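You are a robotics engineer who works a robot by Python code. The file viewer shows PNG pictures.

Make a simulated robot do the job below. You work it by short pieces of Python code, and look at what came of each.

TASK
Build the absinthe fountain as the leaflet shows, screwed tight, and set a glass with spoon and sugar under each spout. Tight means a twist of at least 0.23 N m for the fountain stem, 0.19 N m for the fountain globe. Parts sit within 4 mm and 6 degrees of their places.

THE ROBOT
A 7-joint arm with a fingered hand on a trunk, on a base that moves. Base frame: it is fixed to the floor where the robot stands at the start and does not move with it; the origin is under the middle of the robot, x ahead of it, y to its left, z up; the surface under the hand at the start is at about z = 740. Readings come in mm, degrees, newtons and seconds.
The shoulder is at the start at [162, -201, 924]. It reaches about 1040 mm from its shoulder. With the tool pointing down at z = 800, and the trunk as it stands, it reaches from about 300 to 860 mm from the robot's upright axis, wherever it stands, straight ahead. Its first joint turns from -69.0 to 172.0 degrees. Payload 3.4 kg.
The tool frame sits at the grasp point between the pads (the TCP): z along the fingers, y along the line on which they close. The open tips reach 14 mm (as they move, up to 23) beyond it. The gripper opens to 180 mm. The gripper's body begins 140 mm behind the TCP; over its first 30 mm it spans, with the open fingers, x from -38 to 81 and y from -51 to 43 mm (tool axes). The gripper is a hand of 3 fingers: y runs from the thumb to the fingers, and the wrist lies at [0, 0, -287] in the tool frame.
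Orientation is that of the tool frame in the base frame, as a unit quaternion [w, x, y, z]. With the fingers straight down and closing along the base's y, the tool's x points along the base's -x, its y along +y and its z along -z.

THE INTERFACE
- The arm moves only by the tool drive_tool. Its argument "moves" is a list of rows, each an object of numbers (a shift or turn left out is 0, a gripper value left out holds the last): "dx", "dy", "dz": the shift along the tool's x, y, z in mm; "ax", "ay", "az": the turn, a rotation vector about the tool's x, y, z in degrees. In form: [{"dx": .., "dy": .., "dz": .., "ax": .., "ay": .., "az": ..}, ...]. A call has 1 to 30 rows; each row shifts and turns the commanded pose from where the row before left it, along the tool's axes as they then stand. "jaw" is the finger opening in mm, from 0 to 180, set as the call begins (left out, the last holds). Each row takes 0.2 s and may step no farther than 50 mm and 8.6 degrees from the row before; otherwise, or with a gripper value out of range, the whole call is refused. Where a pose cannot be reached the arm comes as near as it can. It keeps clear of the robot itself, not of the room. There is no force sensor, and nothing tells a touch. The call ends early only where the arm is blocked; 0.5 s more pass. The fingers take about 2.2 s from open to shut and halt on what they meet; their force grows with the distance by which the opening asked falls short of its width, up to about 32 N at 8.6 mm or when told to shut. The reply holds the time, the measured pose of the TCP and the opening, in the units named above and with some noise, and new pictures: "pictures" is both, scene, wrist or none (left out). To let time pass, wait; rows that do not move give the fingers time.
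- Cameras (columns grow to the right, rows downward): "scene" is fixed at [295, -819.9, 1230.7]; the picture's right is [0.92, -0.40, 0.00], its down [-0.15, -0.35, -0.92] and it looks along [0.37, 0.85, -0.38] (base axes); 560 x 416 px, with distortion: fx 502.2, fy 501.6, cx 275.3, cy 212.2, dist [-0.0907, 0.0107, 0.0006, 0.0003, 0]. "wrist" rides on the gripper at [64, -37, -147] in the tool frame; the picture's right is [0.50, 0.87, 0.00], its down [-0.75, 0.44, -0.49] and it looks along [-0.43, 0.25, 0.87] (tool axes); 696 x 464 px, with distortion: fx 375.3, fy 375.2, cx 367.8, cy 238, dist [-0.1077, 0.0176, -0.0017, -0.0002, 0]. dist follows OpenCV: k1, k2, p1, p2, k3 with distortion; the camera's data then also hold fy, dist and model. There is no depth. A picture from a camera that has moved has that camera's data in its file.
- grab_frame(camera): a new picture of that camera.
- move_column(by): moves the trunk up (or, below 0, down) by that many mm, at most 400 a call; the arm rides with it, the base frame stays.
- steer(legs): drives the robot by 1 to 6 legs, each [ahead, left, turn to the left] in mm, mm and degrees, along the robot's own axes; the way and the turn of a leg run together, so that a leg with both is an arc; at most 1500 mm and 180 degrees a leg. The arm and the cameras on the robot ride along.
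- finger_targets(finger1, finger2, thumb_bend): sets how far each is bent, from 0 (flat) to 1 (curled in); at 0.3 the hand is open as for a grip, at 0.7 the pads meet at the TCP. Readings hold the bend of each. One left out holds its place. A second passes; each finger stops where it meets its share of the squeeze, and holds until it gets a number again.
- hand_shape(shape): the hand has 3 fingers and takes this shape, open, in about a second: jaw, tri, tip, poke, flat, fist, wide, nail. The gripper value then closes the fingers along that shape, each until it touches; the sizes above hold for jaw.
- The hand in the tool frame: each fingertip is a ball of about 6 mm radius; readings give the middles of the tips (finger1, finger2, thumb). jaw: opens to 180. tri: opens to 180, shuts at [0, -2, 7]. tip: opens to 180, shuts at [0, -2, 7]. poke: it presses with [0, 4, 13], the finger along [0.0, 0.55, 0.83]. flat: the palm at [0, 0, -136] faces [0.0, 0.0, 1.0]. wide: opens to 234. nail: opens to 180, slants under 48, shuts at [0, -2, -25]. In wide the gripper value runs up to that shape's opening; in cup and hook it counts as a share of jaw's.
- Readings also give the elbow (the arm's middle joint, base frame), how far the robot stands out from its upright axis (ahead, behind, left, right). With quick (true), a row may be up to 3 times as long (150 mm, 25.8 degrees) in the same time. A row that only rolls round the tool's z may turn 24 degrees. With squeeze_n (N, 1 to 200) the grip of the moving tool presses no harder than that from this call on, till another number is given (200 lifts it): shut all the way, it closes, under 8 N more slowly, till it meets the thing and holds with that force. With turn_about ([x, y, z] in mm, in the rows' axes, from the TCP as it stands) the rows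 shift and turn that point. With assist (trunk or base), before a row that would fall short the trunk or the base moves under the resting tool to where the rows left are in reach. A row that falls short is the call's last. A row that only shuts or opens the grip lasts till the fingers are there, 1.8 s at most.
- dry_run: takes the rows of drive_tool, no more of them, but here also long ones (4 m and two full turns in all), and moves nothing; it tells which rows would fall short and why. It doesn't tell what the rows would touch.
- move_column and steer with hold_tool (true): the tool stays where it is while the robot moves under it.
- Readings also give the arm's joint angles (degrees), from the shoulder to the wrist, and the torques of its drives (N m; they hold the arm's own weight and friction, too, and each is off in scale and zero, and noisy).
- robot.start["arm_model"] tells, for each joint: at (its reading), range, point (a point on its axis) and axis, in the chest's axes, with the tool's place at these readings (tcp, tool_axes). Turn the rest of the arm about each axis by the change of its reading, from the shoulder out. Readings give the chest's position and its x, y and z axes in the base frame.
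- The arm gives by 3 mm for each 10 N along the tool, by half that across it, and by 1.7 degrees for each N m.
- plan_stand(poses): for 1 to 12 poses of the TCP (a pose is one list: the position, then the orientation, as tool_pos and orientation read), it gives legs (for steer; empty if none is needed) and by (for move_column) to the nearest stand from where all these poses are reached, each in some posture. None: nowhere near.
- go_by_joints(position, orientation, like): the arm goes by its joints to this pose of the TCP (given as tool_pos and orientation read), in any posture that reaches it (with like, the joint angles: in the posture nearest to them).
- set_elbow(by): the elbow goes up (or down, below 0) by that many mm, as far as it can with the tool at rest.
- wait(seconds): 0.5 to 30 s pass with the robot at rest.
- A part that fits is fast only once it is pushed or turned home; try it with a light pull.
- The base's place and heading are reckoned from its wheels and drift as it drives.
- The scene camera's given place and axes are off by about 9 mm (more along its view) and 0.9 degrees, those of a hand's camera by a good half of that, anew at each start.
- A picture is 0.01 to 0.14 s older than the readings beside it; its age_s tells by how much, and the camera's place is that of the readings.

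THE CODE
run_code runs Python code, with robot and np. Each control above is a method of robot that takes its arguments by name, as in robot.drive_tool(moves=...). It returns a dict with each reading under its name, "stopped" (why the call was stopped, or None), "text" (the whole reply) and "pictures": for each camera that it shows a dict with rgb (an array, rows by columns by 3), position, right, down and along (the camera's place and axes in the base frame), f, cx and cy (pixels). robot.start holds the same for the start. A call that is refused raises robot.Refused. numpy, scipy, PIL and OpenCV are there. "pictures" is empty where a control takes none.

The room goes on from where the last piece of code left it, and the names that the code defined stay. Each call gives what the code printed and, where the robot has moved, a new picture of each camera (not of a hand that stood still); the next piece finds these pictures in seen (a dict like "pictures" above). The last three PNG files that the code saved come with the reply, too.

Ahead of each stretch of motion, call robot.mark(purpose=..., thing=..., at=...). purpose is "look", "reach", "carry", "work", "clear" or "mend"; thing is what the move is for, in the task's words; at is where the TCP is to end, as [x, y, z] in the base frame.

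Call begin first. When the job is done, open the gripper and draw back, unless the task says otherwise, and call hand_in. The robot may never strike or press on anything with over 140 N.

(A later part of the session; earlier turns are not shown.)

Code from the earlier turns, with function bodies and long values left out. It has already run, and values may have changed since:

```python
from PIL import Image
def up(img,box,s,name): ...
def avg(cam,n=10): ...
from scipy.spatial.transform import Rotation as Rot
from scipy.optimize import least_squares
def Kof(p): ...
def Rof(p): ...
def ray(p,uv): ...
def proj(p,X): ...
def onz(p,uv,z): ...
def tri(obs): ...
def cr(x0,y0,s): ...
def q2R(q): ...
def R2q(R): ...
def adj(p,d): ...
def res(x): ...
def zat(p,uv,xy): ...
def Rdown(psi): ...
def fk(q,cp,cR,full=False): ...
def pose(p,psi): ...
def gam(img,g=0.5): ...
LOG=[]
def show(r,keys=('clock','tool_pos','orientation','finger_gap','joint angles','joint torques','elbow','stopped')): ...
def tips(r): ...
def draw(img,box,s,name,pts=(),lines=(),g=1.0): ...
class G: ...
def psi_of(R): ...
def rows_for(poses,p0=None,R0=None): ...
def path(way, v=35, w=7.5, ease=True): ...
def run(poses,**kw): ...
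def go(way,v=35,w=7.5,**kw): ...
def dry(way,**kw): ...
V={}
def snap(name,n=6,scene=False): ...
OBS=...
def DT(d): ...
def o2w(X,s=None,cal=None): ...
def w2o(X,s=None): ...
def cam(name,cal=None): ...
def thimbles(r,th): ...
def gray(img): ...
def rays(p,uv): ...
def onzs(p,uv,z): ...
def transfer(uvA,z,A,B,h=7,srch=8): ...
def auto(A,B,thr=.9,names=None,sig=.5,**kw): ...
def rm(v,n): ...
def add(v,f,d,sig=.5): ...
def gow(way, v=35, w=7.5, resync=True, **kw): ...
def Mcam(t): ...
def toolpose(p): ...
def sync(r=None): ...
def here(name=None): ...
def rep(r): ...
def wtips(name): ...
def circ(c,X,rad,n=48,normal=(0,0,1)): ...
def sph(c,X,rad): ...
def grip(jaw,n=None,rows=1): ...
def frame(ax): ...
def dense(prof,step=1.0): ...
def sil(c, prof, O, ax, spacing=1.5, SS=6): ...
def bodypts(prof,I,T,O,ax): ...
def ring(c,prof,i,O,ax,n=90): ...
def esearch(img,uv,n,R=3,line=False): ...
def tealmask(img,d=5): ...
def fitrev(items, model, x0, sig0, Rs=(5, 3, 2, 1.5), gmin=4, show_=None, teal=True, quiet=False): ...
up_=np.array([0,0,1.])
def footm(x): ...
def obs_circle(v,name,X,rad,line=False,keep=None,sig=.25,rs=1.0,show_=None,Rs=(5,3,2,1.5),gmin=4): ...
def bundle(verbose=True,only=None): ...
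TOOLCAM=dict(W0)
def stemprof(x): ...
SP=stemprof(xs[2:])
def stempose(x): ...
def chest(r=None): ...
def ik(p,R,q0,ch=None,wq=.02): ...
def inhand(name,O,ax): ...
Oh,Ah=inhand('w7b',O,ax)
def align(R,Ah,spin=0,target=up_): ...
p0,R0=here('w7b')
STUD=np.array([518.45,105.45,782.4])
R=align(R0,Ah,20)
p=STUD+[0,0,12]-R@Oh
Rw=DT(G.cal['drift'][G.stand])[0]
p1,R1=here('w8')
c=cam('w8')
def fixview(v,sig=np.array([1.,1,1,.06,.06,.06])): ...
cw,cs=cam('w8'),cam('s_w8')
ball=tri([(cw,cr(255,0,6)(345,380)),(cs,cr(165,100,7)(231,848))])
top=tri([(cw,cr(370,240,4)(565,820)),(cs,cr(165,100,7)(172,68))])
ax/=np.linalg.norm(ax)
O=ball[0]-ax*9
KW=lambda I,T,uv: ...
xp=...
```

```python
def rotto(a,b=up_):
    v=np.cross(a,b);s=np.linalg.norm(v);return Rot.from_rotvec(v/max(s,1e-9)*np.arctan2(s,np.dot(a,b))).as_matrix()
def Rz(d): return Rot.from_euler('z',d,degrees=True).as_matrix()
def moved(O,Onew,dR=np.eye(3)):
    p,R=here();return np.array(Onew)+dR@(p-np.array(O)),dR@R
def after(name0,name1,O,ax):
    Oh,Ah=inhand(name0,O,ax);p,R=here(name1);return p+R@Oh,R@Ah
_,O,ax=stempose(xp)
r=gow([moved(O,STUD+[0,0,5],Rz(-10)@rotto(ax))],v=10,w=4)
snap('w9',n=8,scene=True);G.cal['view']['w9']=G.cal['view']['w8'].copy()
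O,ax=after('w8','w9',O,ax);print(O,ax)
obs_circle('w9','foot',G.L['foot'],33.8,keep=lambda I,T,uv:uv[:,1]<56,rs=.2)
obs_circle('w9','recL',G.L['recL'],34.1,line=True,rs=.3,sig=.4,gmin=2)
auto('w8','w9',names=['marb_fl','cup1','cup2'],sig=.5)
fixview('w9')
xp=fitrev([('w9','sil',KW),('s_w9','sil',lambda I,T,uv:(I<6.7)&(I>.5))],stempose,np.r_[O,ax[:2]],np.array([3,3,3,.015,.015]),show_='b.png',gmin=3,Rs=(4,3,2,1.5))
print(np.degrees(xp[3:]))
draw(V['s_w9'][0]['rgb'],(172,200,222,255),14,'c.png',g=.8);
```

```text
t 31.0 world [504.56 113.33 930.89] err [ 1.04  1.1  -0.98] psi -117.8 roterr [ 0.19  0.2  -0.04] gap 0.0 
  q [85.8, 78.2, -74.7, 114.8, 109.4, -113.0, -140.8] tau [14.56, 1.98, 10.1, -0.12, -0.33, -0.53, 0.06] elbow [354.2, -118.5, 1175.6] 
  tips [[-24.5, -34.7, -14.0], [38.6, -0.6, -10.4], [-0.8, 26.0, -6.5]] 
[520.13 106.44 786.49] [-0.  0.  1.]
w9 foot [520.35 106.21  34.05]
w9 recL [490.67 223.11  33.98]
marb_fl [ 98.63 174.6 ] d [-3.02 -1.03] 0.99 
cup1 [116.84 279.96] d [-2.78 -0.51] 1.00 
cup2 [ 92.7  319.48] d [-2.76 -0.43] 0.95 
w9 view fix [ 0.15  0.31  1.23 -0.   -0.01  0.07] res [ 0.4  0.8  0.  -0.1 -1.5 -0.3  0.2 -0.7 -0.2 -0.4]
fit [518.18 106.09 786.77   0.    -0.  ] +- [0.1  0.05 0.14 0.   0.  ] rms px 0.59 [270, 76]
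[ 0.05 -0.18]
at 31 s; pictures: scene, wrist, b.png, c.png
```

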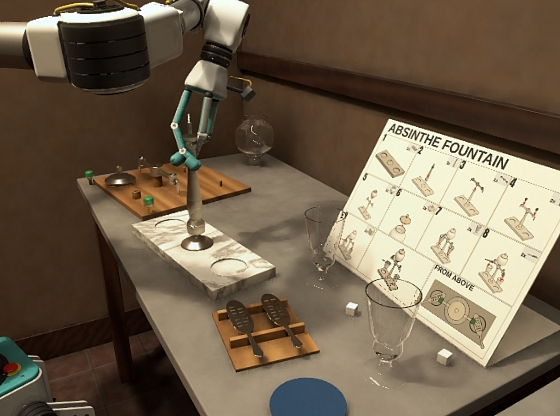

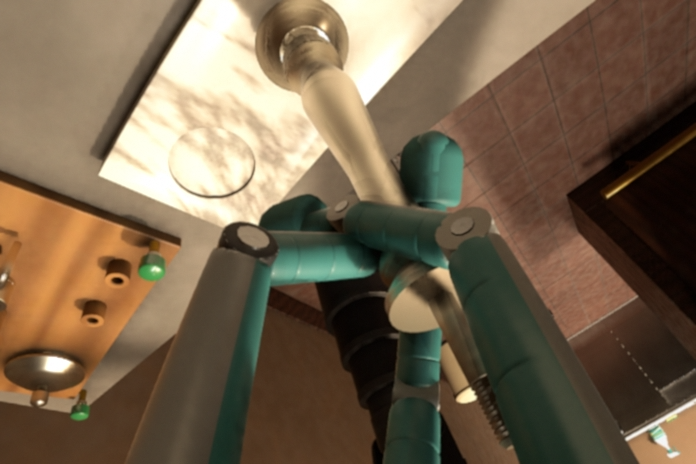

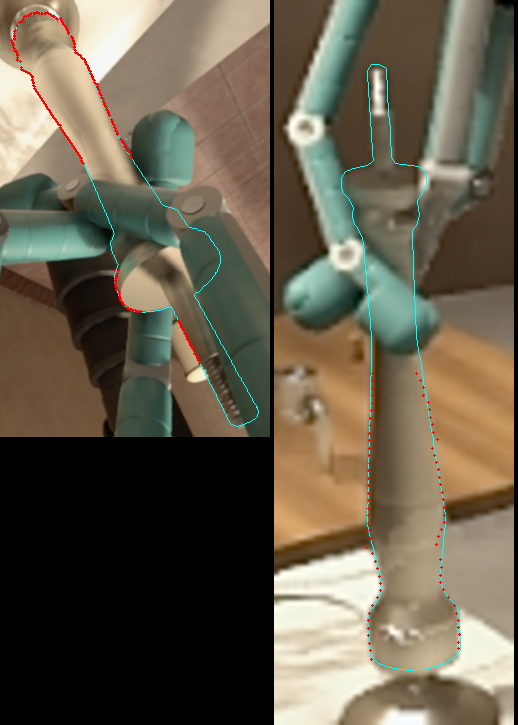

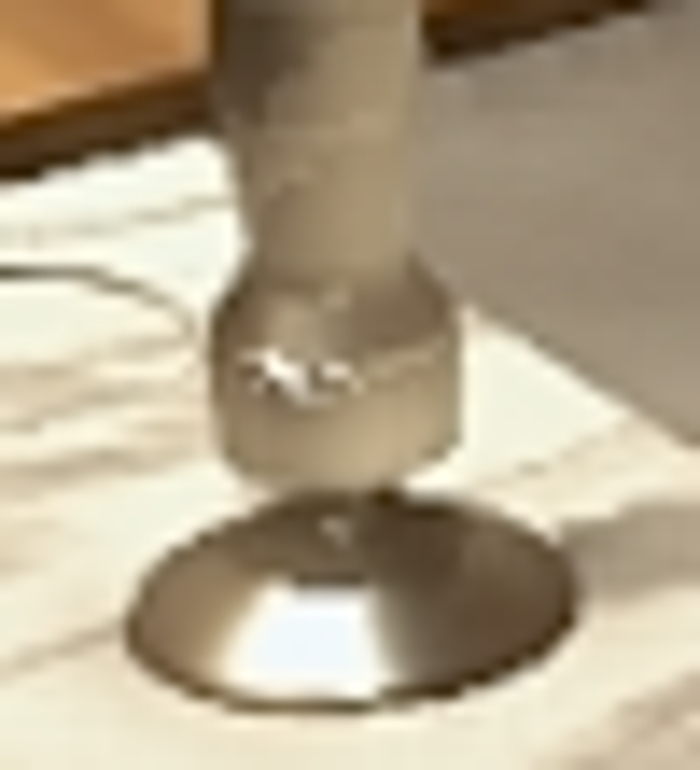

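```python
def wrench(r1,r0):
    cp,cR=chest(r1);P,RR,pts=fk(r1['joint angles'],cp,cR,True)
    J=np.array([np.r_[np.cross(a,(P-p)/1000),a] for p,a in pts]);d=np.array(r1['joint torques'])-r0['joint torques']
    w=1/np.array([.5,.5,.35,.2,.1,.07,.06])
    A=np.r_[J*w[:,None],np.diag([1/30,1/30,1/30,1/1.,1/1.,1/.5])]
    return -np.linalg.lstsq(A,np.r_[d*w,np.zeros(6)],rcond=None)[0]  # force (N) and moment (Nm) on the tool, base axes
def rel(d,n=1,dR=None,about=None,**kw):
    # relative world move from the commanded pose
    Rw=DT(G.cal['drift'][G.stand])[0];d=Rw.T@np.array(d,float);ps=[]
    rv=np.zeros(3) if dR is None else Rw.T@Rot.from_matrix(dR).as_rotvec();c=G.p if about is None else w2o(about)
    for i in range(1,n+1):
        Q=Rot.from_rotvec(rv*i/n).as_matrix();ps.append((c+Q@(G.p-c)+d*i/n,Q@G.R))
    r0=G.r;r=run(ps,**kw);rep(r);print('  dF',wrench(r,r0));return r
def stemfit(name,prev,show_='b.png',marks=True):
    global xp
    snap(name,n=6,scene=True);_,O,ax=stempose(xp);O,ax=after(prev,name,O,ax);print('carried',O,ax)
    xp=fitrev([(name,'sil',KW),('s_'+name,'sil',lambda I,T,uv:(I<6.7)&(I>.5))],stempose,np.r_[O,ax[:2]],np.array([3,3,3,.015,.015]),show_=show_,gmin=3,Rs=(4,3,2,1.5))
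    print('tilt',np.degrees(xp[3:]))
robot.mark(purpose='carry',thing='fountain stem',at=[505,113,921])
rfree=G.r
r=rel([.25,-.55,-9],3)
stemfit('w10','w9')
draw(V['s_w10'][0]['rgb'],(172,200,222,255),14,'c.png',g=.8);
```

```text
t 31.9 world [503.31 114.39 920.55] err [-0.46  2.73 -2.33] psi -117.8 roterr [0.07 0.36 0.06] gap 0.0 
  q [84.7, 78.2, -75.2, 114.7, 108.3, -111.9, -141.3] tau [15.95, 4.06, 11.07, -0.98, -1.39, -0.52, -0.14] elbow [355.9, -116.1, 1171.1] 
  tips [[-23.0, -35.5, -15.1], [38.6, -0.6, -10.4], [-0.8, 26.0, -6.5]] 
  dF [-1.28  4.36 -1.05 -0.89  0.71  0.07]
carried [516.87 106.59 776.44] [0. 0. 1.]
fit [518.4  105.9  777.12  -0.     0.  ] +- [0.09 0.06 0.13 0.   0.  ] rms px 0.51 [266, 77]
tilt [-0.02  0.16]
at 32 s; pictures: scene, wrist, b.png, c.png
```

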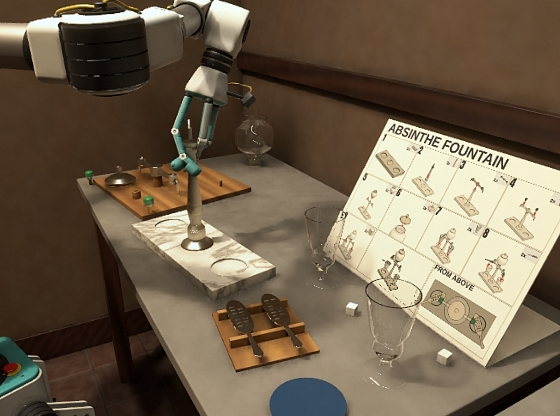

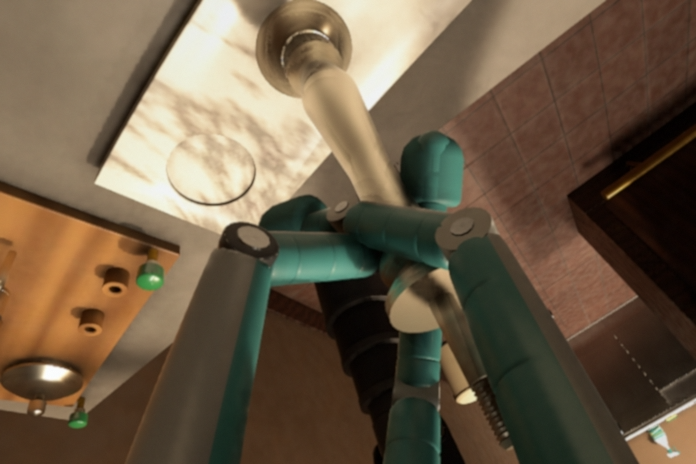

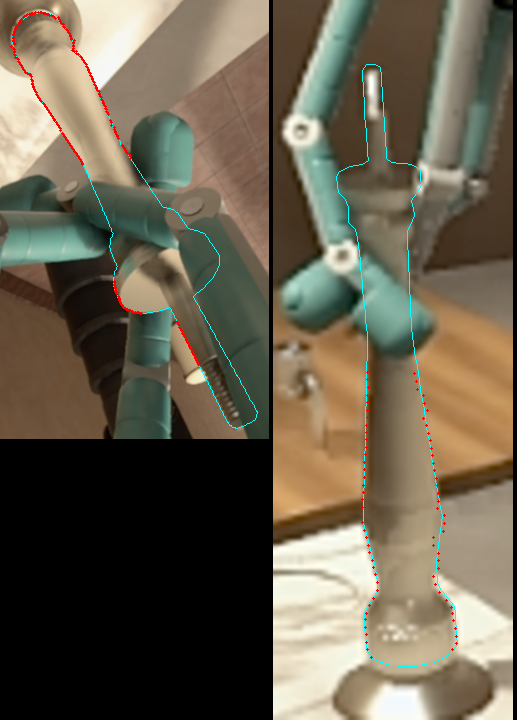

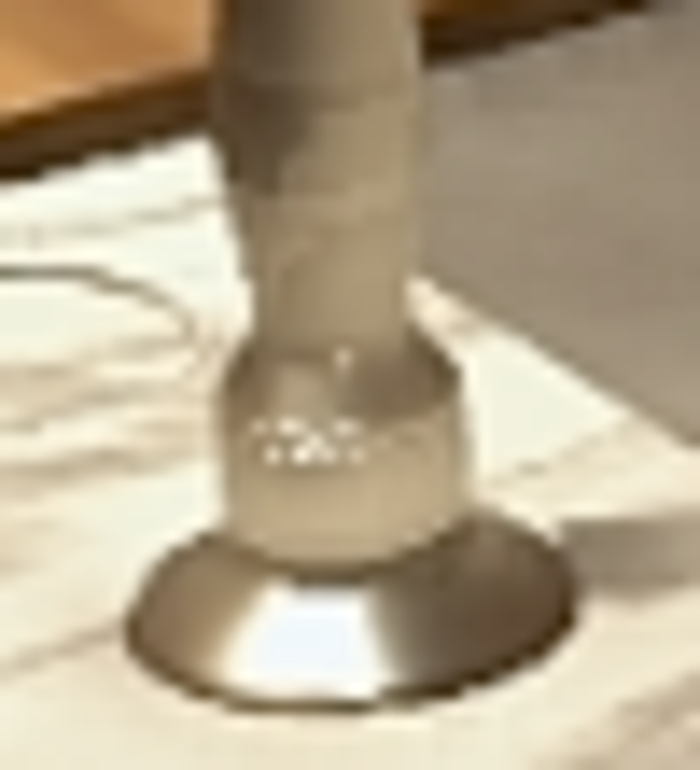

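```python
r=rel([0,0,-6],3)
stemfit('w11','w10')
draw(V['s_w11'][0]['rgb'],(172,200,222,255),10,'c.png',g=.8);
```

```text
t 32.9 world [503.2  113.81 919.82] err [-0.57  2.14  2.95] psi -117.7 roterr [0.44 0.67 0.2 ] gap 0.0 
  q [84.4, 78.3, -75.1, 114.8, 107.8, -111.5, -141.3] tau [10.8, 2.06, 7.4, -0.11, -1.08, 0.47, -0.17] elbow [353.4, -117.8, 1176.6] 
  tips [[-25.0, -35.3, -14.5], [39.4, 0.6, -11.3], [0.1, 26.5, -7.0]] 
  dF [ 1.15 -2.93 12.78  0.53 -0.13 -0.24]
carried [519.49 104.98 776.54] [-0.01  0.01  1.  ]
fit [519.72 104.87 776.67  -0.02   0.01] +- [0.09 0.06 0.21 0.   0.  ] rms px 0.58 [270, 75]
tilt [-1.13  0.35]
at 33 s; pictures: scene, wrist, b.png, c.png
```

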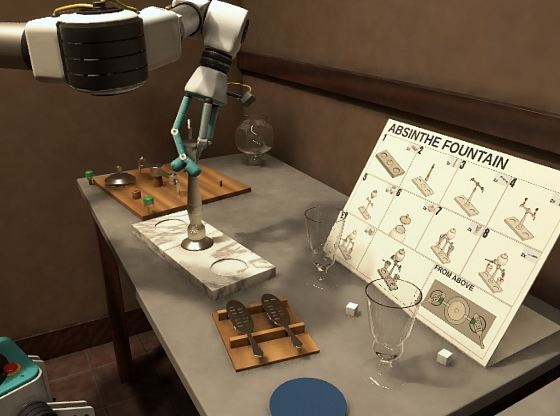

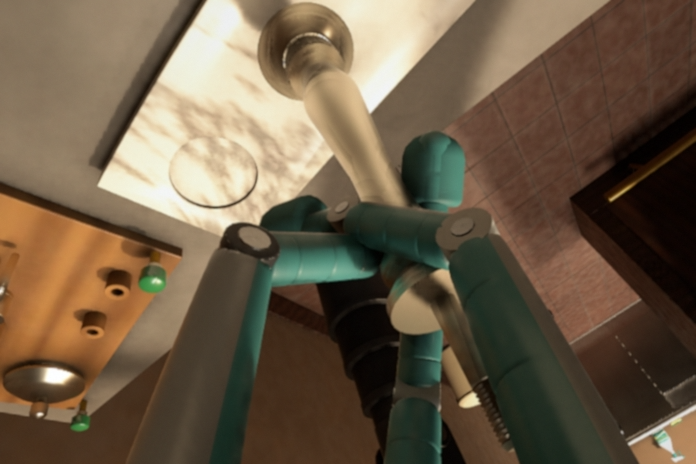

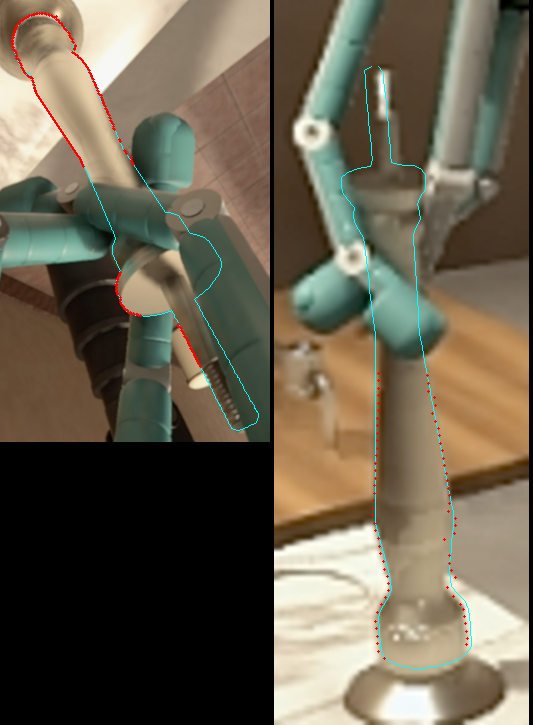

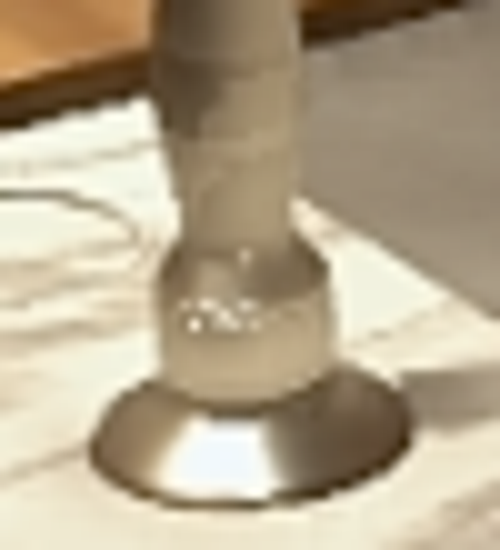

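```python
AX=np.array([518.8,103.3,900])
c_=w2o(AX);ps=[(c_+Rz(-144*i/24)@(G.p-c_)+[0,0,1.0*min(i,2)/2],Rz(-144*i/24)@G.R) for i in range(1,25)]
print(robot.dry_run(moves=rows_for(ps))['text'])
robot.mark(purpose='work',thing='fountain stem',at=o2w(ps[-1][0]).tolist())
r0=G.r;r=run(ps[:12]);rep(r)
stemfit('w12','w11',show_=None)
draw(V['s_w12'][0]['rgb'],(160,90,240,255),6,'c.png',g=.8);
```

```text
every row is in reach
fingertips at the last pose, as now bent (base frame): [[537.0, 62.0, 918.0], [495.0, 121.0, 924.0], [541.0, 127.0, 934.0]]
t 36.0 world [522.86 123.08 920.97] err [0.76 2.91 3.1 ] psi -45.8 roterr [ 0.46  0.26 -0.01] gap 0.0 
  q [80.1, 93.3, -71.7, 116.0, 115.0, -86.9, -87.0] tau [6.62, 6.26, 7.4, 0.27, -0.93, -1.54, -0.07] elbow [273.0, -172.8, 1190.2] 
  tips [[-25.0, -34.1, -14.9], [39.4, 0.6, -11.3], [0.3, 27.8, -7.3]] 
carried [520.34 105.38 777.7 ] [-0.01  0.02  1.  ]
fit [518.8  104.83 778.24  -0.     0.02] +- [0.06 0.13 0.31 0.   0.  ] rms px 0.60 [265, 76]
tilt [-0.    1.31]
at 36 s; pictures: scene, wrist, c.png
```

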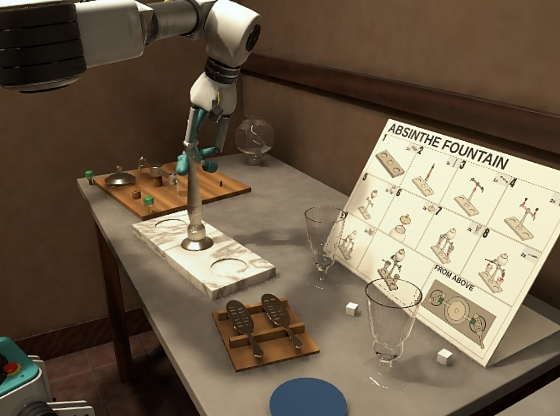

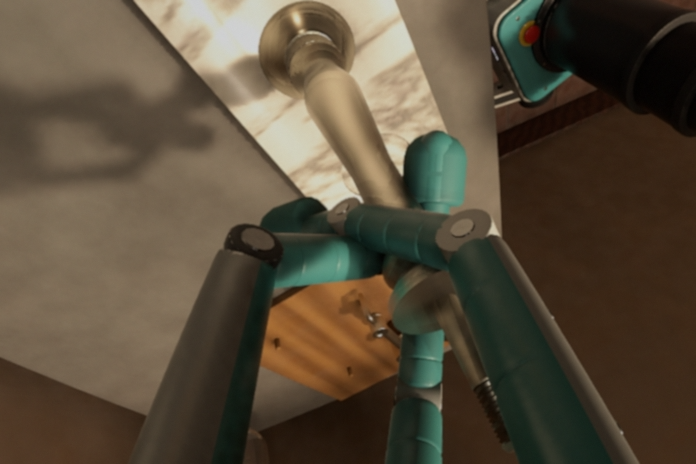

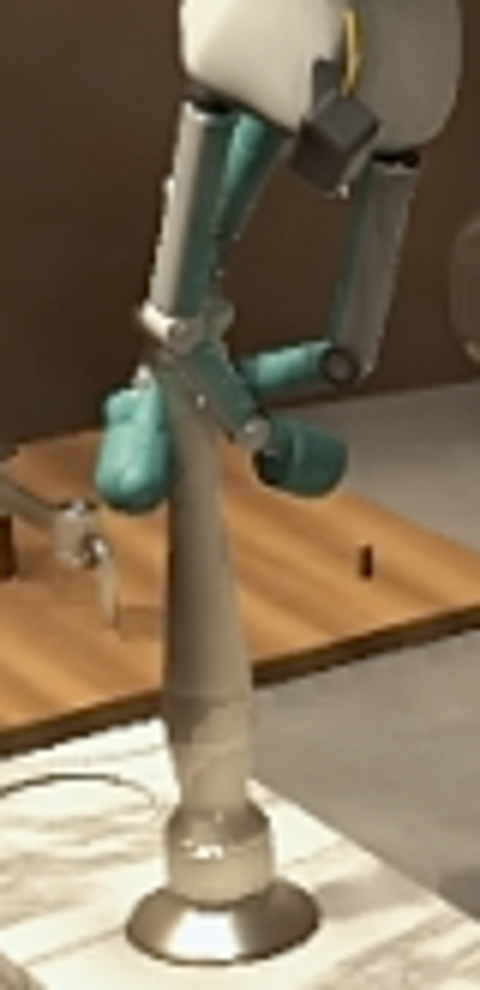

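```python
r=run(ps[12:]);rep(r)
stemfit('w13','w12',show_=None)
r=rel([0,0,6],2)
stemfit('w14','w13',show_=None)
Image.fromarray(np.hstack([draw(V[n][0]['rgb'],(175,195,220,255),8,None,g=.8) for n in ['s_w11','s_w12','s_w13','s_w14']])).save('c.png')
```

```text
t 38.9 world [538.45 106.24 919.47] err [2.59 0.87 1.59] psi 26.2 roterr [-0.12  0.27  0.03] gap 0.0 
  q [81.3, 110.0, -80.1, 138.2, 89.8, -60.9, -9.1] tau [1.31, 5.43, 5.28, 2.28, 0.53, -1.27, -0.14] elbow [165.7, -210.8, 1214.8] 
  tips [[-25.0, -34.1, -14.9], [39.0, 0.2, -10.9], [0.3, 27.8, -7.3]] 
carried [520.42 105.79 776.64] [ 0.02 -0.    1.  ]
fit [518.93 103.46 781.67  -0.    -0.  ] +- [0.09 0.09 0.3  0.   0.  ] rms px 0.74 [251, 75]
tilt [-0.14 -0.23]
t 39.9 world [537.84 107.12 919.43] err [ 1.98  1.75 -4.44] psi 26.4 roterr [-0.02 -0.01  0.11] gap 0.0 
  q [81.3, 110.2, -79.8, 138.7, 89.4, -61.1, -8.5] tau [4.2, 4.84, 10.47, 1.54, -0.4, 0.31, -0.17] elbow [165.1, -208.0, 1215.6] 
  tips [[-25.0, -34.1, -14.9], [40.6, 0.6, -10.6], [0.3, 27.8, -7.3]] 
  dF [-3.88 -1.51 -9.89  0.19 -0.6  -0.19]
carried [518.71 103.98 781.59] [-0.01 -0.    1.  ]
fit [519.05 104.51 780.92  -0.01  -0.  ] +- [0.1 0.1 0.3 0.  0. ] rms px 0.73 [258, 75]
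tilt [-0.37 -0.22]
at 40 s; pictures: scene, wrist, c.png
```

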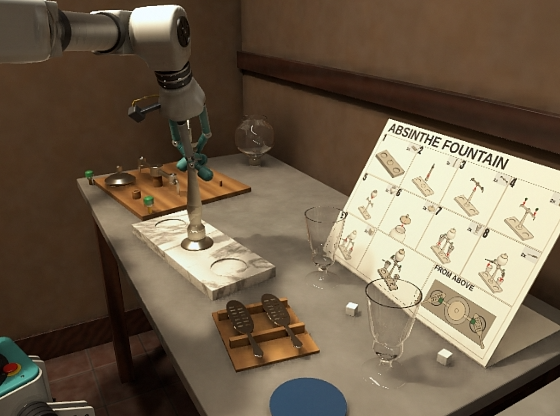

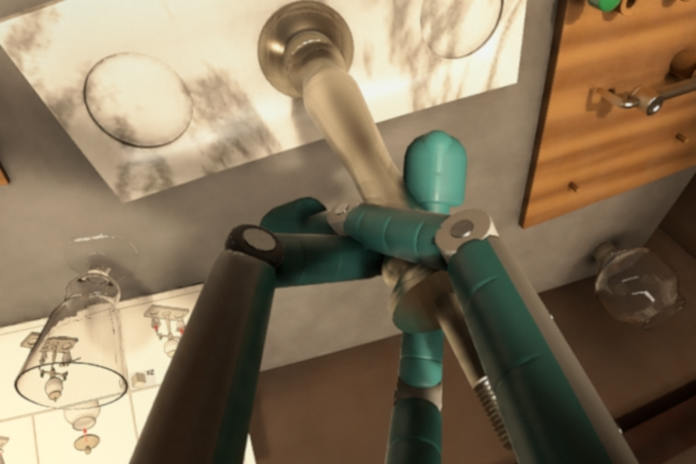

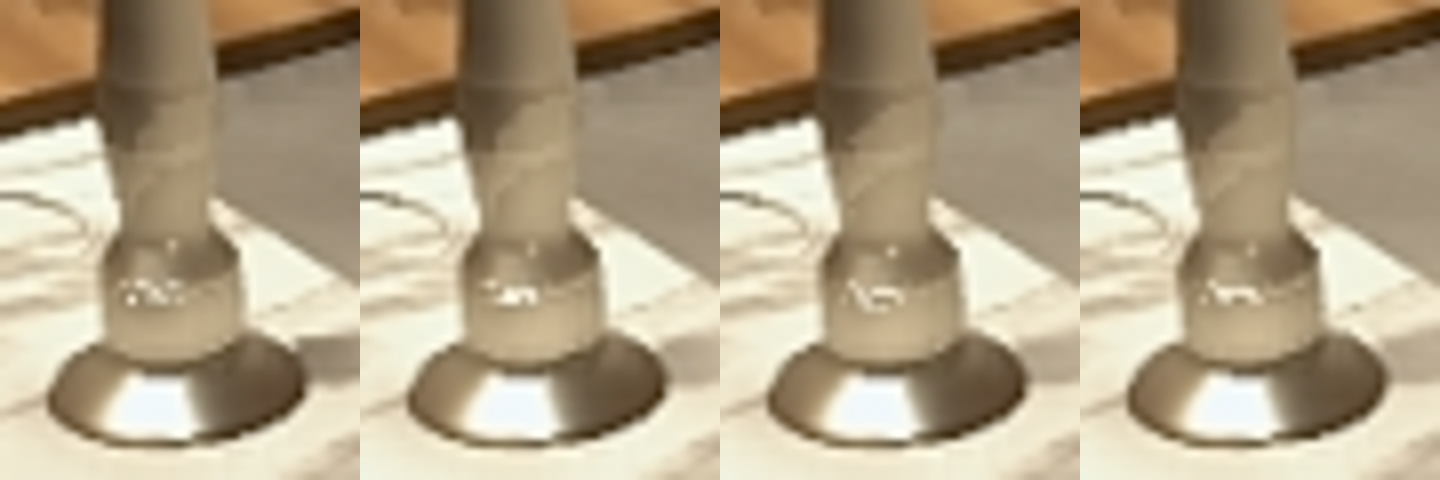

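```python
robot.mark(purpose='mend',thing='fountain stem',at=[538,106,921])
r=rel([0,0,-3],1)
r=grip(70,rows=2)
snap('w15',scene=True)
draw(V['s_w15'][0]['rgb'],(140,70,250,260),6,'c.png',g=.8);
```

```text
t 40.5 world [538.72 107.47 918.47] err [ 2.87  2.09 -2.41] psi 26.4 roterr [-0.19 -0.13  0.11] gap 0.0 
  q [81.2, 110.2, -79.9, 138.7, 89.2, -60.9, -8.4] tau [1.65, 4.2, 7.6, 2.58, 0.52, -0.55, -0.1] elbow [165.1, -208.0, 1215.6] 
  tips [[-25.0, -34.1, -14.9], [39.8, 0.0, -10.5], [0.3, 27.8, -7.3]] 
  dF [ 1.86 -1.07  5.63  0.13 -0.06  0.09]
t 42.0 world [534.94 107.09 918.84] err [-0.92  1.74 -2.04] psi 26.4 roterr [-0.03  0.05  0.2 ] gap 71.2 
  q [81.1, 110.3, -80.0, 138.8, 89.4, -60.9, -8.5] tau [2.07, 4.74, 7.73, -0.15, -0.8, 0.34, -0.11] elbow [168.8, -207.9, 1214.2] 
  tips [[35.3, 21.2, 6.9], [-36.6, 22.0, 7.4], [0.0, -42.0, 6.8]]
at 42 s; pictures: scene, wrist, c.png
```

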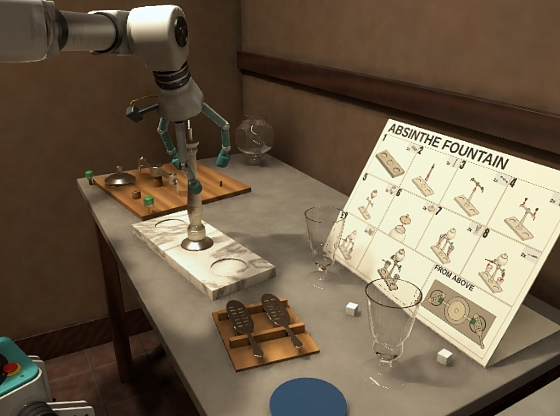

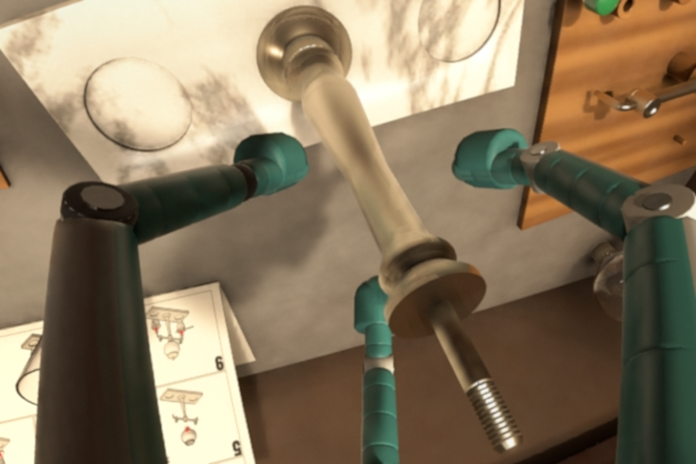

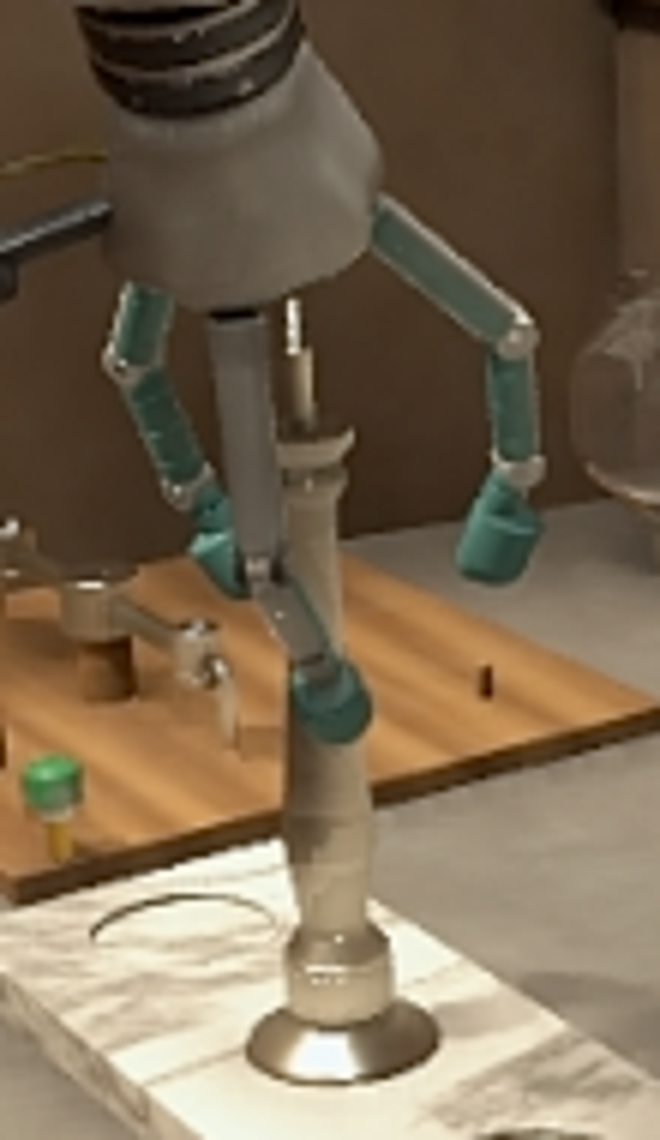

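```python
obs_circle('w15','foot',G.L['foot'],33.8,keep=lambda I,T,uv:uv[:,1]<75,rs=.2)
obs_circle('w15','recR',G.L['recR'],34.1,line=True,rs=.3,sig=.4,gmin=2)
obs_circle('w15','recL',G.L['recL'],34.1,line=True,rs=.3,sig=.6,gmin=2)
fixview('w15')
c=cam('w15')
def sp2(x): return SP[:8]+[(x[0],x[1]),(x[2],x[3]),(x[4],x[3]),(x[5],x[6]),(x[7],x[8]),(200.5,x[8]),(200.6,3.6),(x[9]-1,3.6),(x[9],2.6)]
m=lambda x:(sp2(x[5:]),x[:3],np.array([x[3],x[4],1]))
x=fitrev([('w15','sil',None),('w15',13,lambda I,T,uv:np.abs(uv[:,0]-455)>25),('s_w15','sil',lambda I,T,uv:(I<4)&(I>.5)|((uv[:,0]>193)&(I>7)))],m,[518.45,105.45,775.5,0,0,178,9.5,182,12.6,186,188,11,196,16,242],np.array([.5,.5,2,.004,.004,3,1,3,1,3,3,1.5,2,.3,2]),show_='a.png',gmin=2,Rs=(6,4,3,2,1.5))
draw(c['rgb'],(360,215,540,460),5,'b.png',g=.7,lines=[ring(c,m(x)[0],i,x[:3],m(x)[2])[2] for i in (12,13)]);
```

```text
w15 foot [521.68 105.07  33.96]
w15 recR [551.87 -11.66  34.1 ]
w15 recL [491.74 222.01  33.65]
w15 view fix [ 0.51 -2.41 -1.53  0.02  0.01 -0.  ] res [ 0.1 -0.7 -0.1  0.5  0.1  0.2]
fit [517.05 104.57 776.66  -0.01  -0.   176.05   8.74 184.    12.7  185.86 191.21  11.15 196.64  15.14 240.41] +- [0.08 0.07 0.19 0.   0.   0.32 0.05 0.27 0.11 0.53 0.46 0.21 0.14 0.07 0.14] rms px 0.66 [562, 42, 47]
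at 42 s; pictures: a.png, b.png
```

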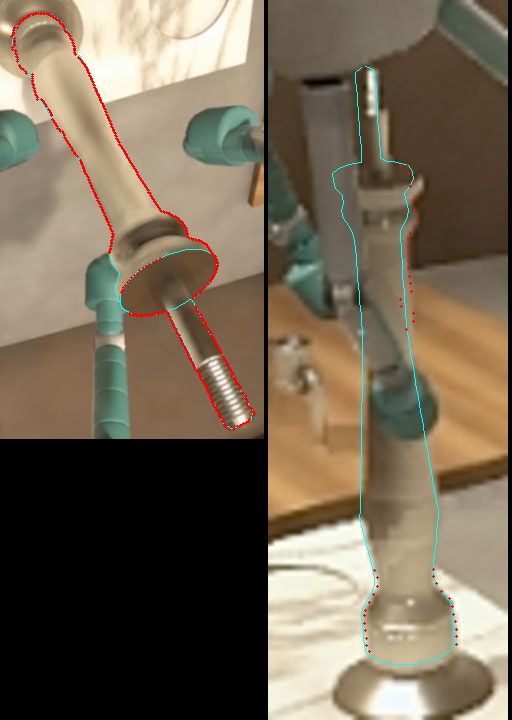

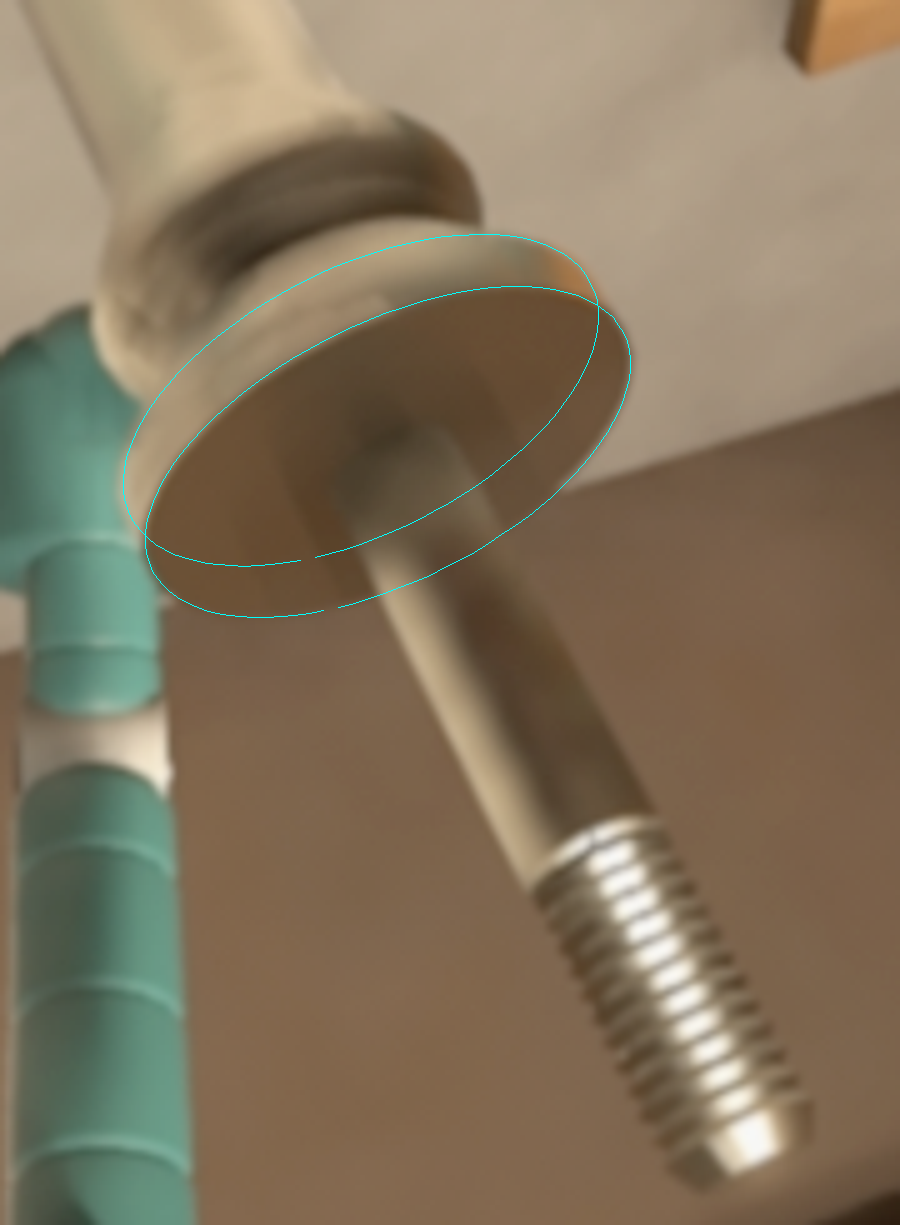

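```python
def rollposes(deg,step=20,p=None,R=None):
    p=G.p if p is None else p;R=G.R if R is None else R
    n=int(np.ceil(abs(deg)/step));return [(p.copy(),R@Rz(deg*i/n)) for i in range(1,n+1)]
def wpose(p,a):
    Rw=DT(G.cal['drift'][G.stand])[0];return w2o(p),Rw.T@(Rdown(a) if np.isscalar(a) else a)
# keep the commanded chain; its free-air offset was about (0,+1.7,-1.5)
OFF=np.array([0,1.7,-1.5]);AXW=np.array([518.45,105.45,0])
ps=path([wpose(AXW+[0,0,980.5]-OFF,-5)],v=14,w=6)
ps+=rollposes(-138,p=ps[-1][0],R=ps[-1][1])
print(robot.dry_run(moves=rows_for(ps))['text'])
robot.mark(purpose='reach',thing='fountain stem',at=[518,105,980])
r=run(ps,jaw=56);rep(r)
snap('w16',scene=True)
obs_circle('w16','recR',G.L['recR'],34.1,line=True,rs=.3,sig=.4,gmin=2)
obs_circle('w16','recL',G.L['recL'],34.1,line=True,rs=.3,sig=.4,gmin=2)
obs_circle('w16','foot',G.L['foot'],33.8,keep=lambda I,T,uv:uv[:,1]<120,rs=.2)
fixview('w16')
draw(V['s_w16'][0]['rgb'],(150,60,240,160),9,'c.png',g=.8);
```

```text
every row is in reach
fingertips at the last pose, as now bent (base frame): [[531.0, 67.0, 974.0], [473.0, 110.0, 974.0], [540.0, 138.0, 974.0]]
t 45.4 world [516.67 104.63 980.27] err [-1.77  0.89 -1.73] psi -142.9 roterr [ 0.29 -0.22  0.05] gap 55.7 
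  q [78.0, 91.9, -58.2, 131.7, 100.5, -100.9, -166.1] tau [7.51, 3.66, 8.08, -1.1, -0.77, -0.09, -0.1] elbow [276.1, -168.5, 1197.2] 
  tips [[30.5, 17.1, 7.6], [-29.6, 17.3, 6.6], [-0.1, -33.9, 6.7]] 
w16 recR [549.37 -11.52  34.37]
w16 recL [487.44 220.76  35.4 ]
w16 foot [518.76 104.99  33.92]
w16 view fix [-0.39  0.33 -0.18 -0.   -0.03  0.03] res [ 0.1  0.6 -2.7 -3.2  0.4  0.3]
at 45 s; pictures: scene, wrist, c.png
```

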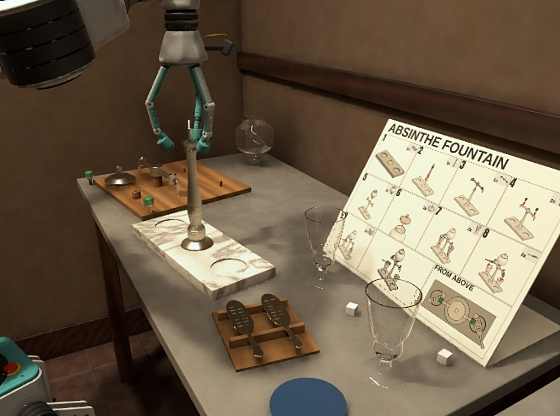

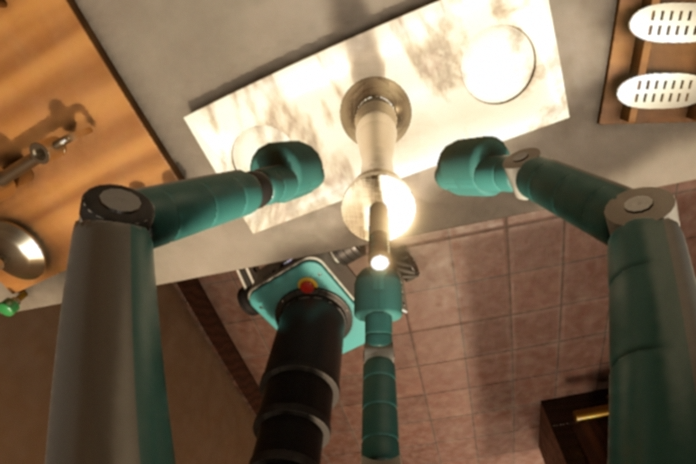

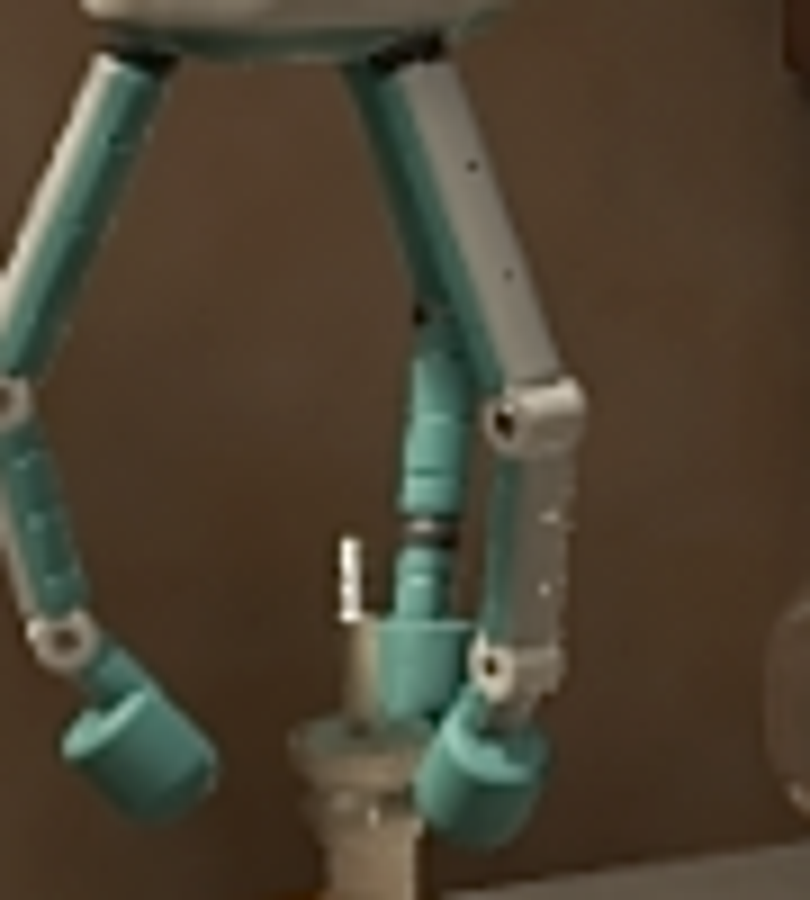

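```python
rm('w16','recL');fixview('w16')
def toolcam(name):
    p=adj(TOOLCAM,G.cal['w']);p['rgb']=V[name][0]['rgb'];return p
def truetool(name):
    c=cam(name);t=adj(TOOLCAM,G.cal['w']);R=Rof(c)@Rof(t).T;return c['position']-R@t['position'],R
x=fitrev([('w16',0,lambda I,T,uv:(np.abs(uv[:,0]-379)>16)&(uv[:,1]>185))],lambda x:([(0,x[3]),(1,x[3])],x[:3],up_),[518.45,105.45,976.5,16],np.array([3,3,.3,1]),show_='a.png',Rs=(6,4,3,2))
p,R=truetool('w16');print(p,'collar in tool',R.T@(x[:3]-p))
print(tri([(cam('w16'),(379.5,262.3)),(cam('s_w16'),cr(150,60,9)(352,540))]))
print(zat(cam('s_w16'),cr(150,60,9)(365,735),AXW[:2]))
```

```text
w16 view fix [-0.3   0.31  0.15 -0.01 -0.01  0.  ] res [ 0.1  0.4 -0.1 -0.1]
fit [518.42 104.95 976.5   16.06] +- [0.16 0.05 0.3  0.05] rms px 0.30 [54]
[516.35 105.   980.3 ] collar in tool [ 1.71 -1.19  3.8 ]
(array([ 518.07,  104.9 , 1016.17]), [0.7, 0.7])
[518.83 105.36 973.69]
at 45 s; pictures: a.png
```

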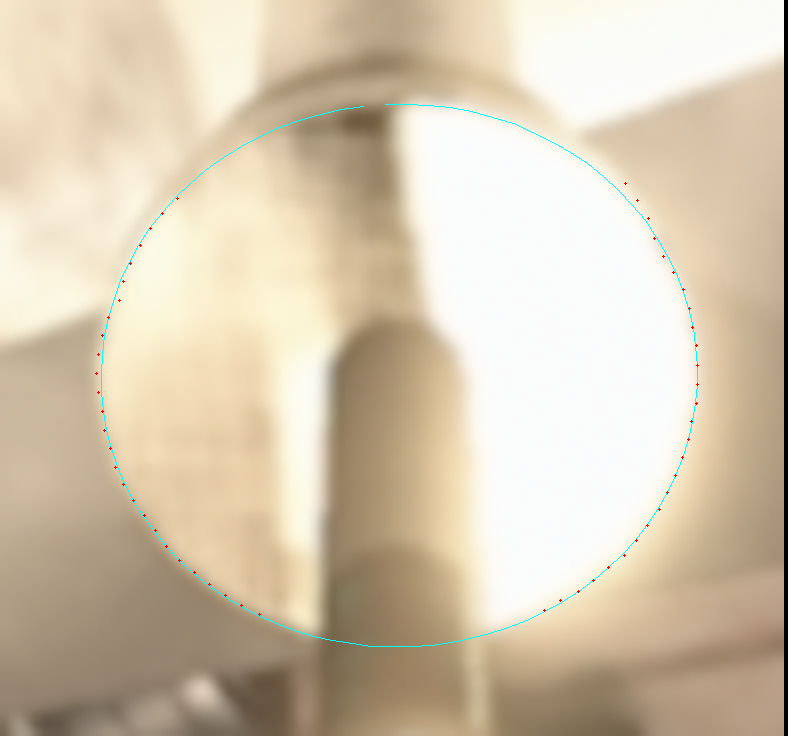

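```python
robot.mark(purpose='work',thing='fountain stem',at=[518,105,978])
r=rel([2.1,.2,0],1,jaw=40)
r=grip(27,rows=2)
def turn(deg,dz=0,step=20,**kw):
    n=int(np.ceil(abs(deg)/step))
    if dz: ps=[(G.p+[0,0,dz],G.R)]
    else: ps=[]
    ps+=rollposes(deg,step,p=G.p+[0,0,dz])
    r=run(ps,**kw);return r
def lat(r):
    t=np.array(r['fingertips']);return np.array([t[0]@[-.5,.866,0],t[1]@[-.5,-.866,0],t[2]@[1,0,0]])
def brief(r): print('t',r['clock'],'q7',r['joint angles'][6],'tau7',r['joint torques'][6],'gap',r['finger_gap'],'lat',lat(r),'tipz',[t[2] for t in r['fingertips']],'pos',r['tool_pos'],r['stopped'] or '')
brief(r)
r=turn(160,dz=-.5);brief(r)
r=turn(168,dz=-.5);brief(r)
snap('w17',scene=True)
Image.fromarray(np.hstack([draw(V[n][0]['rgb'],(175,195,220,255),8,None,g=.8) for n in ['s_w16','s_w17']])).save('c.png')
```

```text
t 46.2 world [520.04 107.37 979.64] err [-0.49  3.42 -2.36] psi -143.0 roterr [ 0.2  -0.06  0.01] gap 38.1 
  q [78.0, 91.2, -58.1, 131.0, 100.3, -101.3, -166.1] tau [8.33, 4.88, 8.46, -0.67, -0.8, 0.18, -0.05] elbow [282.2, -167.0, 1195.5] 
  tips [[18.4, 11.1, 5.6], [-19.0, 11.0, 6.6], [-0.3, -22.9, 5.1]] 
  dF [ 3.42  1.87 -0.07 -0.79  1.06  0.05]
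t 48.5 world [519.45 107.27 980.3 ] err [-1.07  3.32 -1.7 ] psi -142.9 roterr [ 0.11 -0.24  0.09] gap 29.4 
  q [77.9, 91.2, -58.2, 131.1, 100.2, -101.2, -166.1] tau [9.53, 3.97, 9.2, -0.7, -0.99, 0.31, -0.07] elbow [282.2, -167.0, 1195.5] 
  tips [[15.6, 9.2, 5.9], [-16.5, 9.2, 5.9], [-0.8, -17.8, 5.8]] 
t 48.5 q7 -166.1 tau7 -0.07 gap 29.4 lat [ 0.17  0.28 -0.8 ] tipz [5.9, 5.9, 5.8] pos [518.2, 105.0, 980.3] 
t 50.9 q7 -5.8 tau7 0.05 gap 29.4 lat [-0.02  0.95 -1.2 ] tipz [7.2, 6.5, 5.9] pos [517.1, 105.6, 980.4] 
t 54.5 q7 161.6 tau7 -0.06 gap 29.6 lat [-0.66  0.71  0.3 ] tipz [6.2, 6.3, 6.3] pos [517.9, 105.5, 978.4]
at 54 s; pictures: scene, wrist, c.png
```

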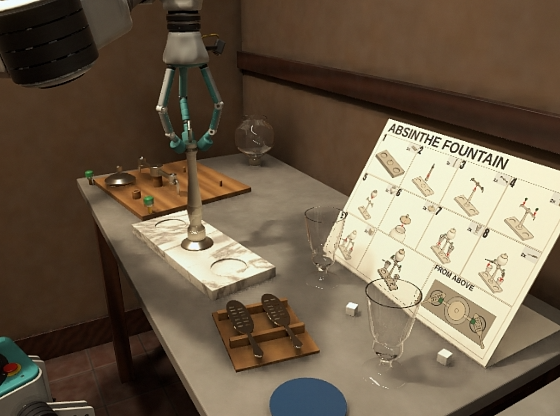

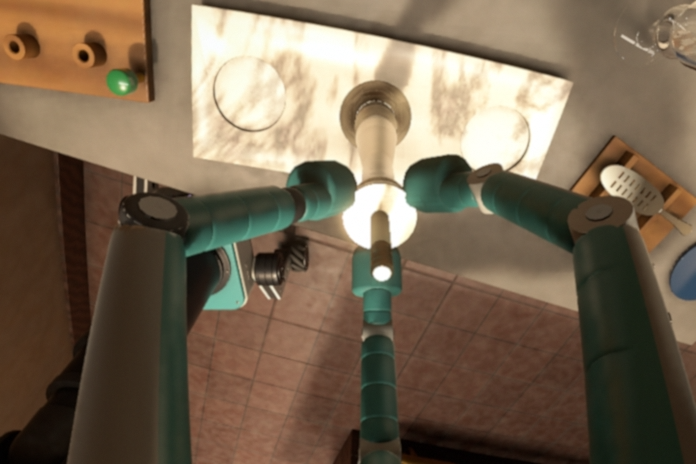

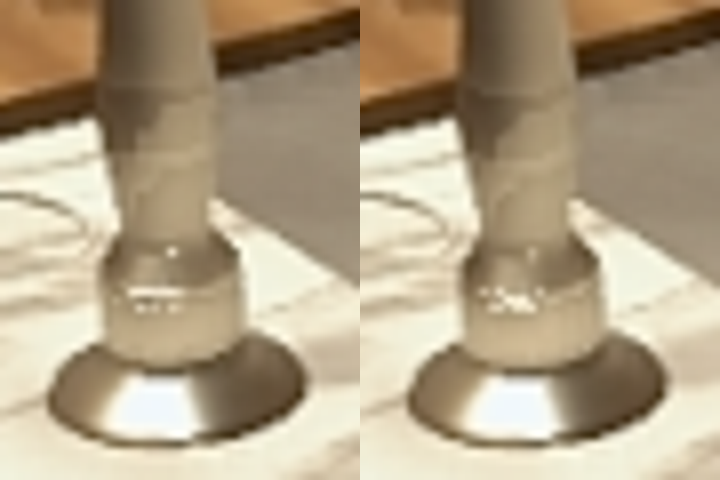

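```python
def stemz(v):
    return fitrev([(v,'sil',lambda I,T,uv:(I<3.6))],lambda x:(SP,[x[0],x[1],x[2]],up_),[518.45,105.45,775],np.array([2,.1,4]),Rs=(2,1.5),quiet=True)
for v in ['s_w9','s_w10','s_w11','s_w12','s_w13','s_w14','s_w15','s_w16','s_w17']: print(v,stemz(v))
def prof_v(v,x0,x1,y0,y1): return gray(V[v][0]['rgb'])[y0:y1,x0:x1].mean(1)
for v in ['s_w11','s_w15','s_w16','s_w17']: print(v,prof_v(v,193,200,235,245).round(0), prof_v(v,188,191,117,133).round(0))
```

```text
s_w9 [517.72 105.45 784.03]
s_w10 [518.09 105.45 773.72]
s_w11 [518.09 105.45 773.72]
s_w12 [518.22 105.45 773.59]
s_w13 [518.   105.45 773.38]
s_w14 [517.84 105.45 773.69]
s_w15 [518.01 105.45 773.03]
s_w16 [518.01 105.45 773.05]
s_w17 [518.05 105.45 772.13]
s_w11 [153. 159. 162. 151. 144.  85.  79. 171. 221. 222.] [ 39.  32. 116. 156. 159. 157. 156. 139. 123. 132. 146. 105.  53.  56.  58.  57.]
s_w15 [159. 163. 167. 163. 152. 105.  67. 162. 212. 216.] [ 69.  37.  45. 125. 125. 143. 137. 119. 141. 115. 106. 156.  83.  77.  79.  77.]
s_w16 [159. 163. 167. 164. 153. 108.  74. 174. 226. 229.] [ 40.  37.  53. 145. 140. 150. 136. 118. 146. 128. 124. 184.  86.  79.  83.  81.]
s_w17 [163. 170. 173. 175. 165. 139.  75. 170. 225. 228.] [ 50.  49.  28.  80. 150. 154. 152. 149. 146. 146. 130. 142. 180.  62.  66.  67.]
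at 54 s; pictures: none, as the robot has not moved
```

```python
def rewind(deg,open_,dz=0):
    r=robot.drive_tool(moves=[{}],jaw=open_);LOG.append(r)
    ps=([(G.p+[0,0,dz],G.R)] if dz else [])+rollposes(-deg,23.5,p=G.p+[0,0,dz])
    return run(ps)
def close(j,**kw):
    r=robot.drive_tool(moves=[{}],jaw=j,**kw);LOG.append(r);G.r=r;return r
def stroke(j,open_=46,dz=-1.15,segs=(110,109,109),lim=.17):
    r=rewind(G.wound,open_,dz);G.wound=0
    r=close(j);brief(r)
    for s in segs:
        r=turn(s,step=22);G.wound+=s;brief(r)
        if abs(r['joint torques'][6]+.05)>lim or np.abs(lat(r)).max()>2.5: print('resistance');return True
    return False
G.wound=328
t=stroke(29)
V['s_t']=(avg('scene',6),G.stand,G.r);print(stemz('s_t'))
if not t:
    t=stroke(29)
    V['s_t']=(avg('scene',6),G.stand,G.r);print(stemz('s_t'))
```

```text
t 61.5 q7 -166.3 tau7 -0.08 gap 27.7 lat [-0.44 -0.28 -0.3 ] tipz [7.4, 7.5, 8.3] pos [517.3, 106.1, 980.5] 
t 63.1 q7 -56.0 tau7 -0.03 gap 28.9 lat [-0.06 -0.28  0.4 ] tipz [8.0, 7.5, 7.1] pos [515.5, 106.4, 980.1] 
t 64.7 q7 52.6 tau7 -0.06 gap 28.9 lat [-0.06 -0.28  0.4 ] tipz [8.0, 7.5, 7.1] pos [516.4, 105.3, 979.5] 
t 66.3 q7 161.4 tau7 -0.03 gap 28.9 lat [-0.06 -0.28  0.4 ] tipz [8.0, 7.5, 7.1] pos [518.1, 104.9, 979.5] 
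[518.04 105.45 772.04]
t 72.9 q7 -166.2 tau7 -0.09 gap 29.8 lat [-1.19 -1.01 -0.2 ] tipz [5.8, 6.2, 6.6] pos [516.7, 104.4, 977.8] 
t 74.5 q7 -56.4 tau7 -0.08 gap 30.6 lat [0.59 0.83 0.4 ] tipz [6.6, 5.7, 6.0] pos [517.9, 106.5, 978.9] 
t 76.2 q7 52.7 tau7 -0.02 gap 29.3 lat [ 1.15 -0.22  0.1 ] tipz [6.6, 6.6, 7.0] pos [515.2, 105.1, 977.9] 
t 77.7 q7 161.4 tau7 0.0 gap 29.3 lat [ 1.15 -0.22  0.1 ] tipz [6.6, 6.6, 7.0] pos [515.8, 106.2, 978.9] 
[518.01 105.45 771.41]
at 78 s; pictures: scene, wrist
```

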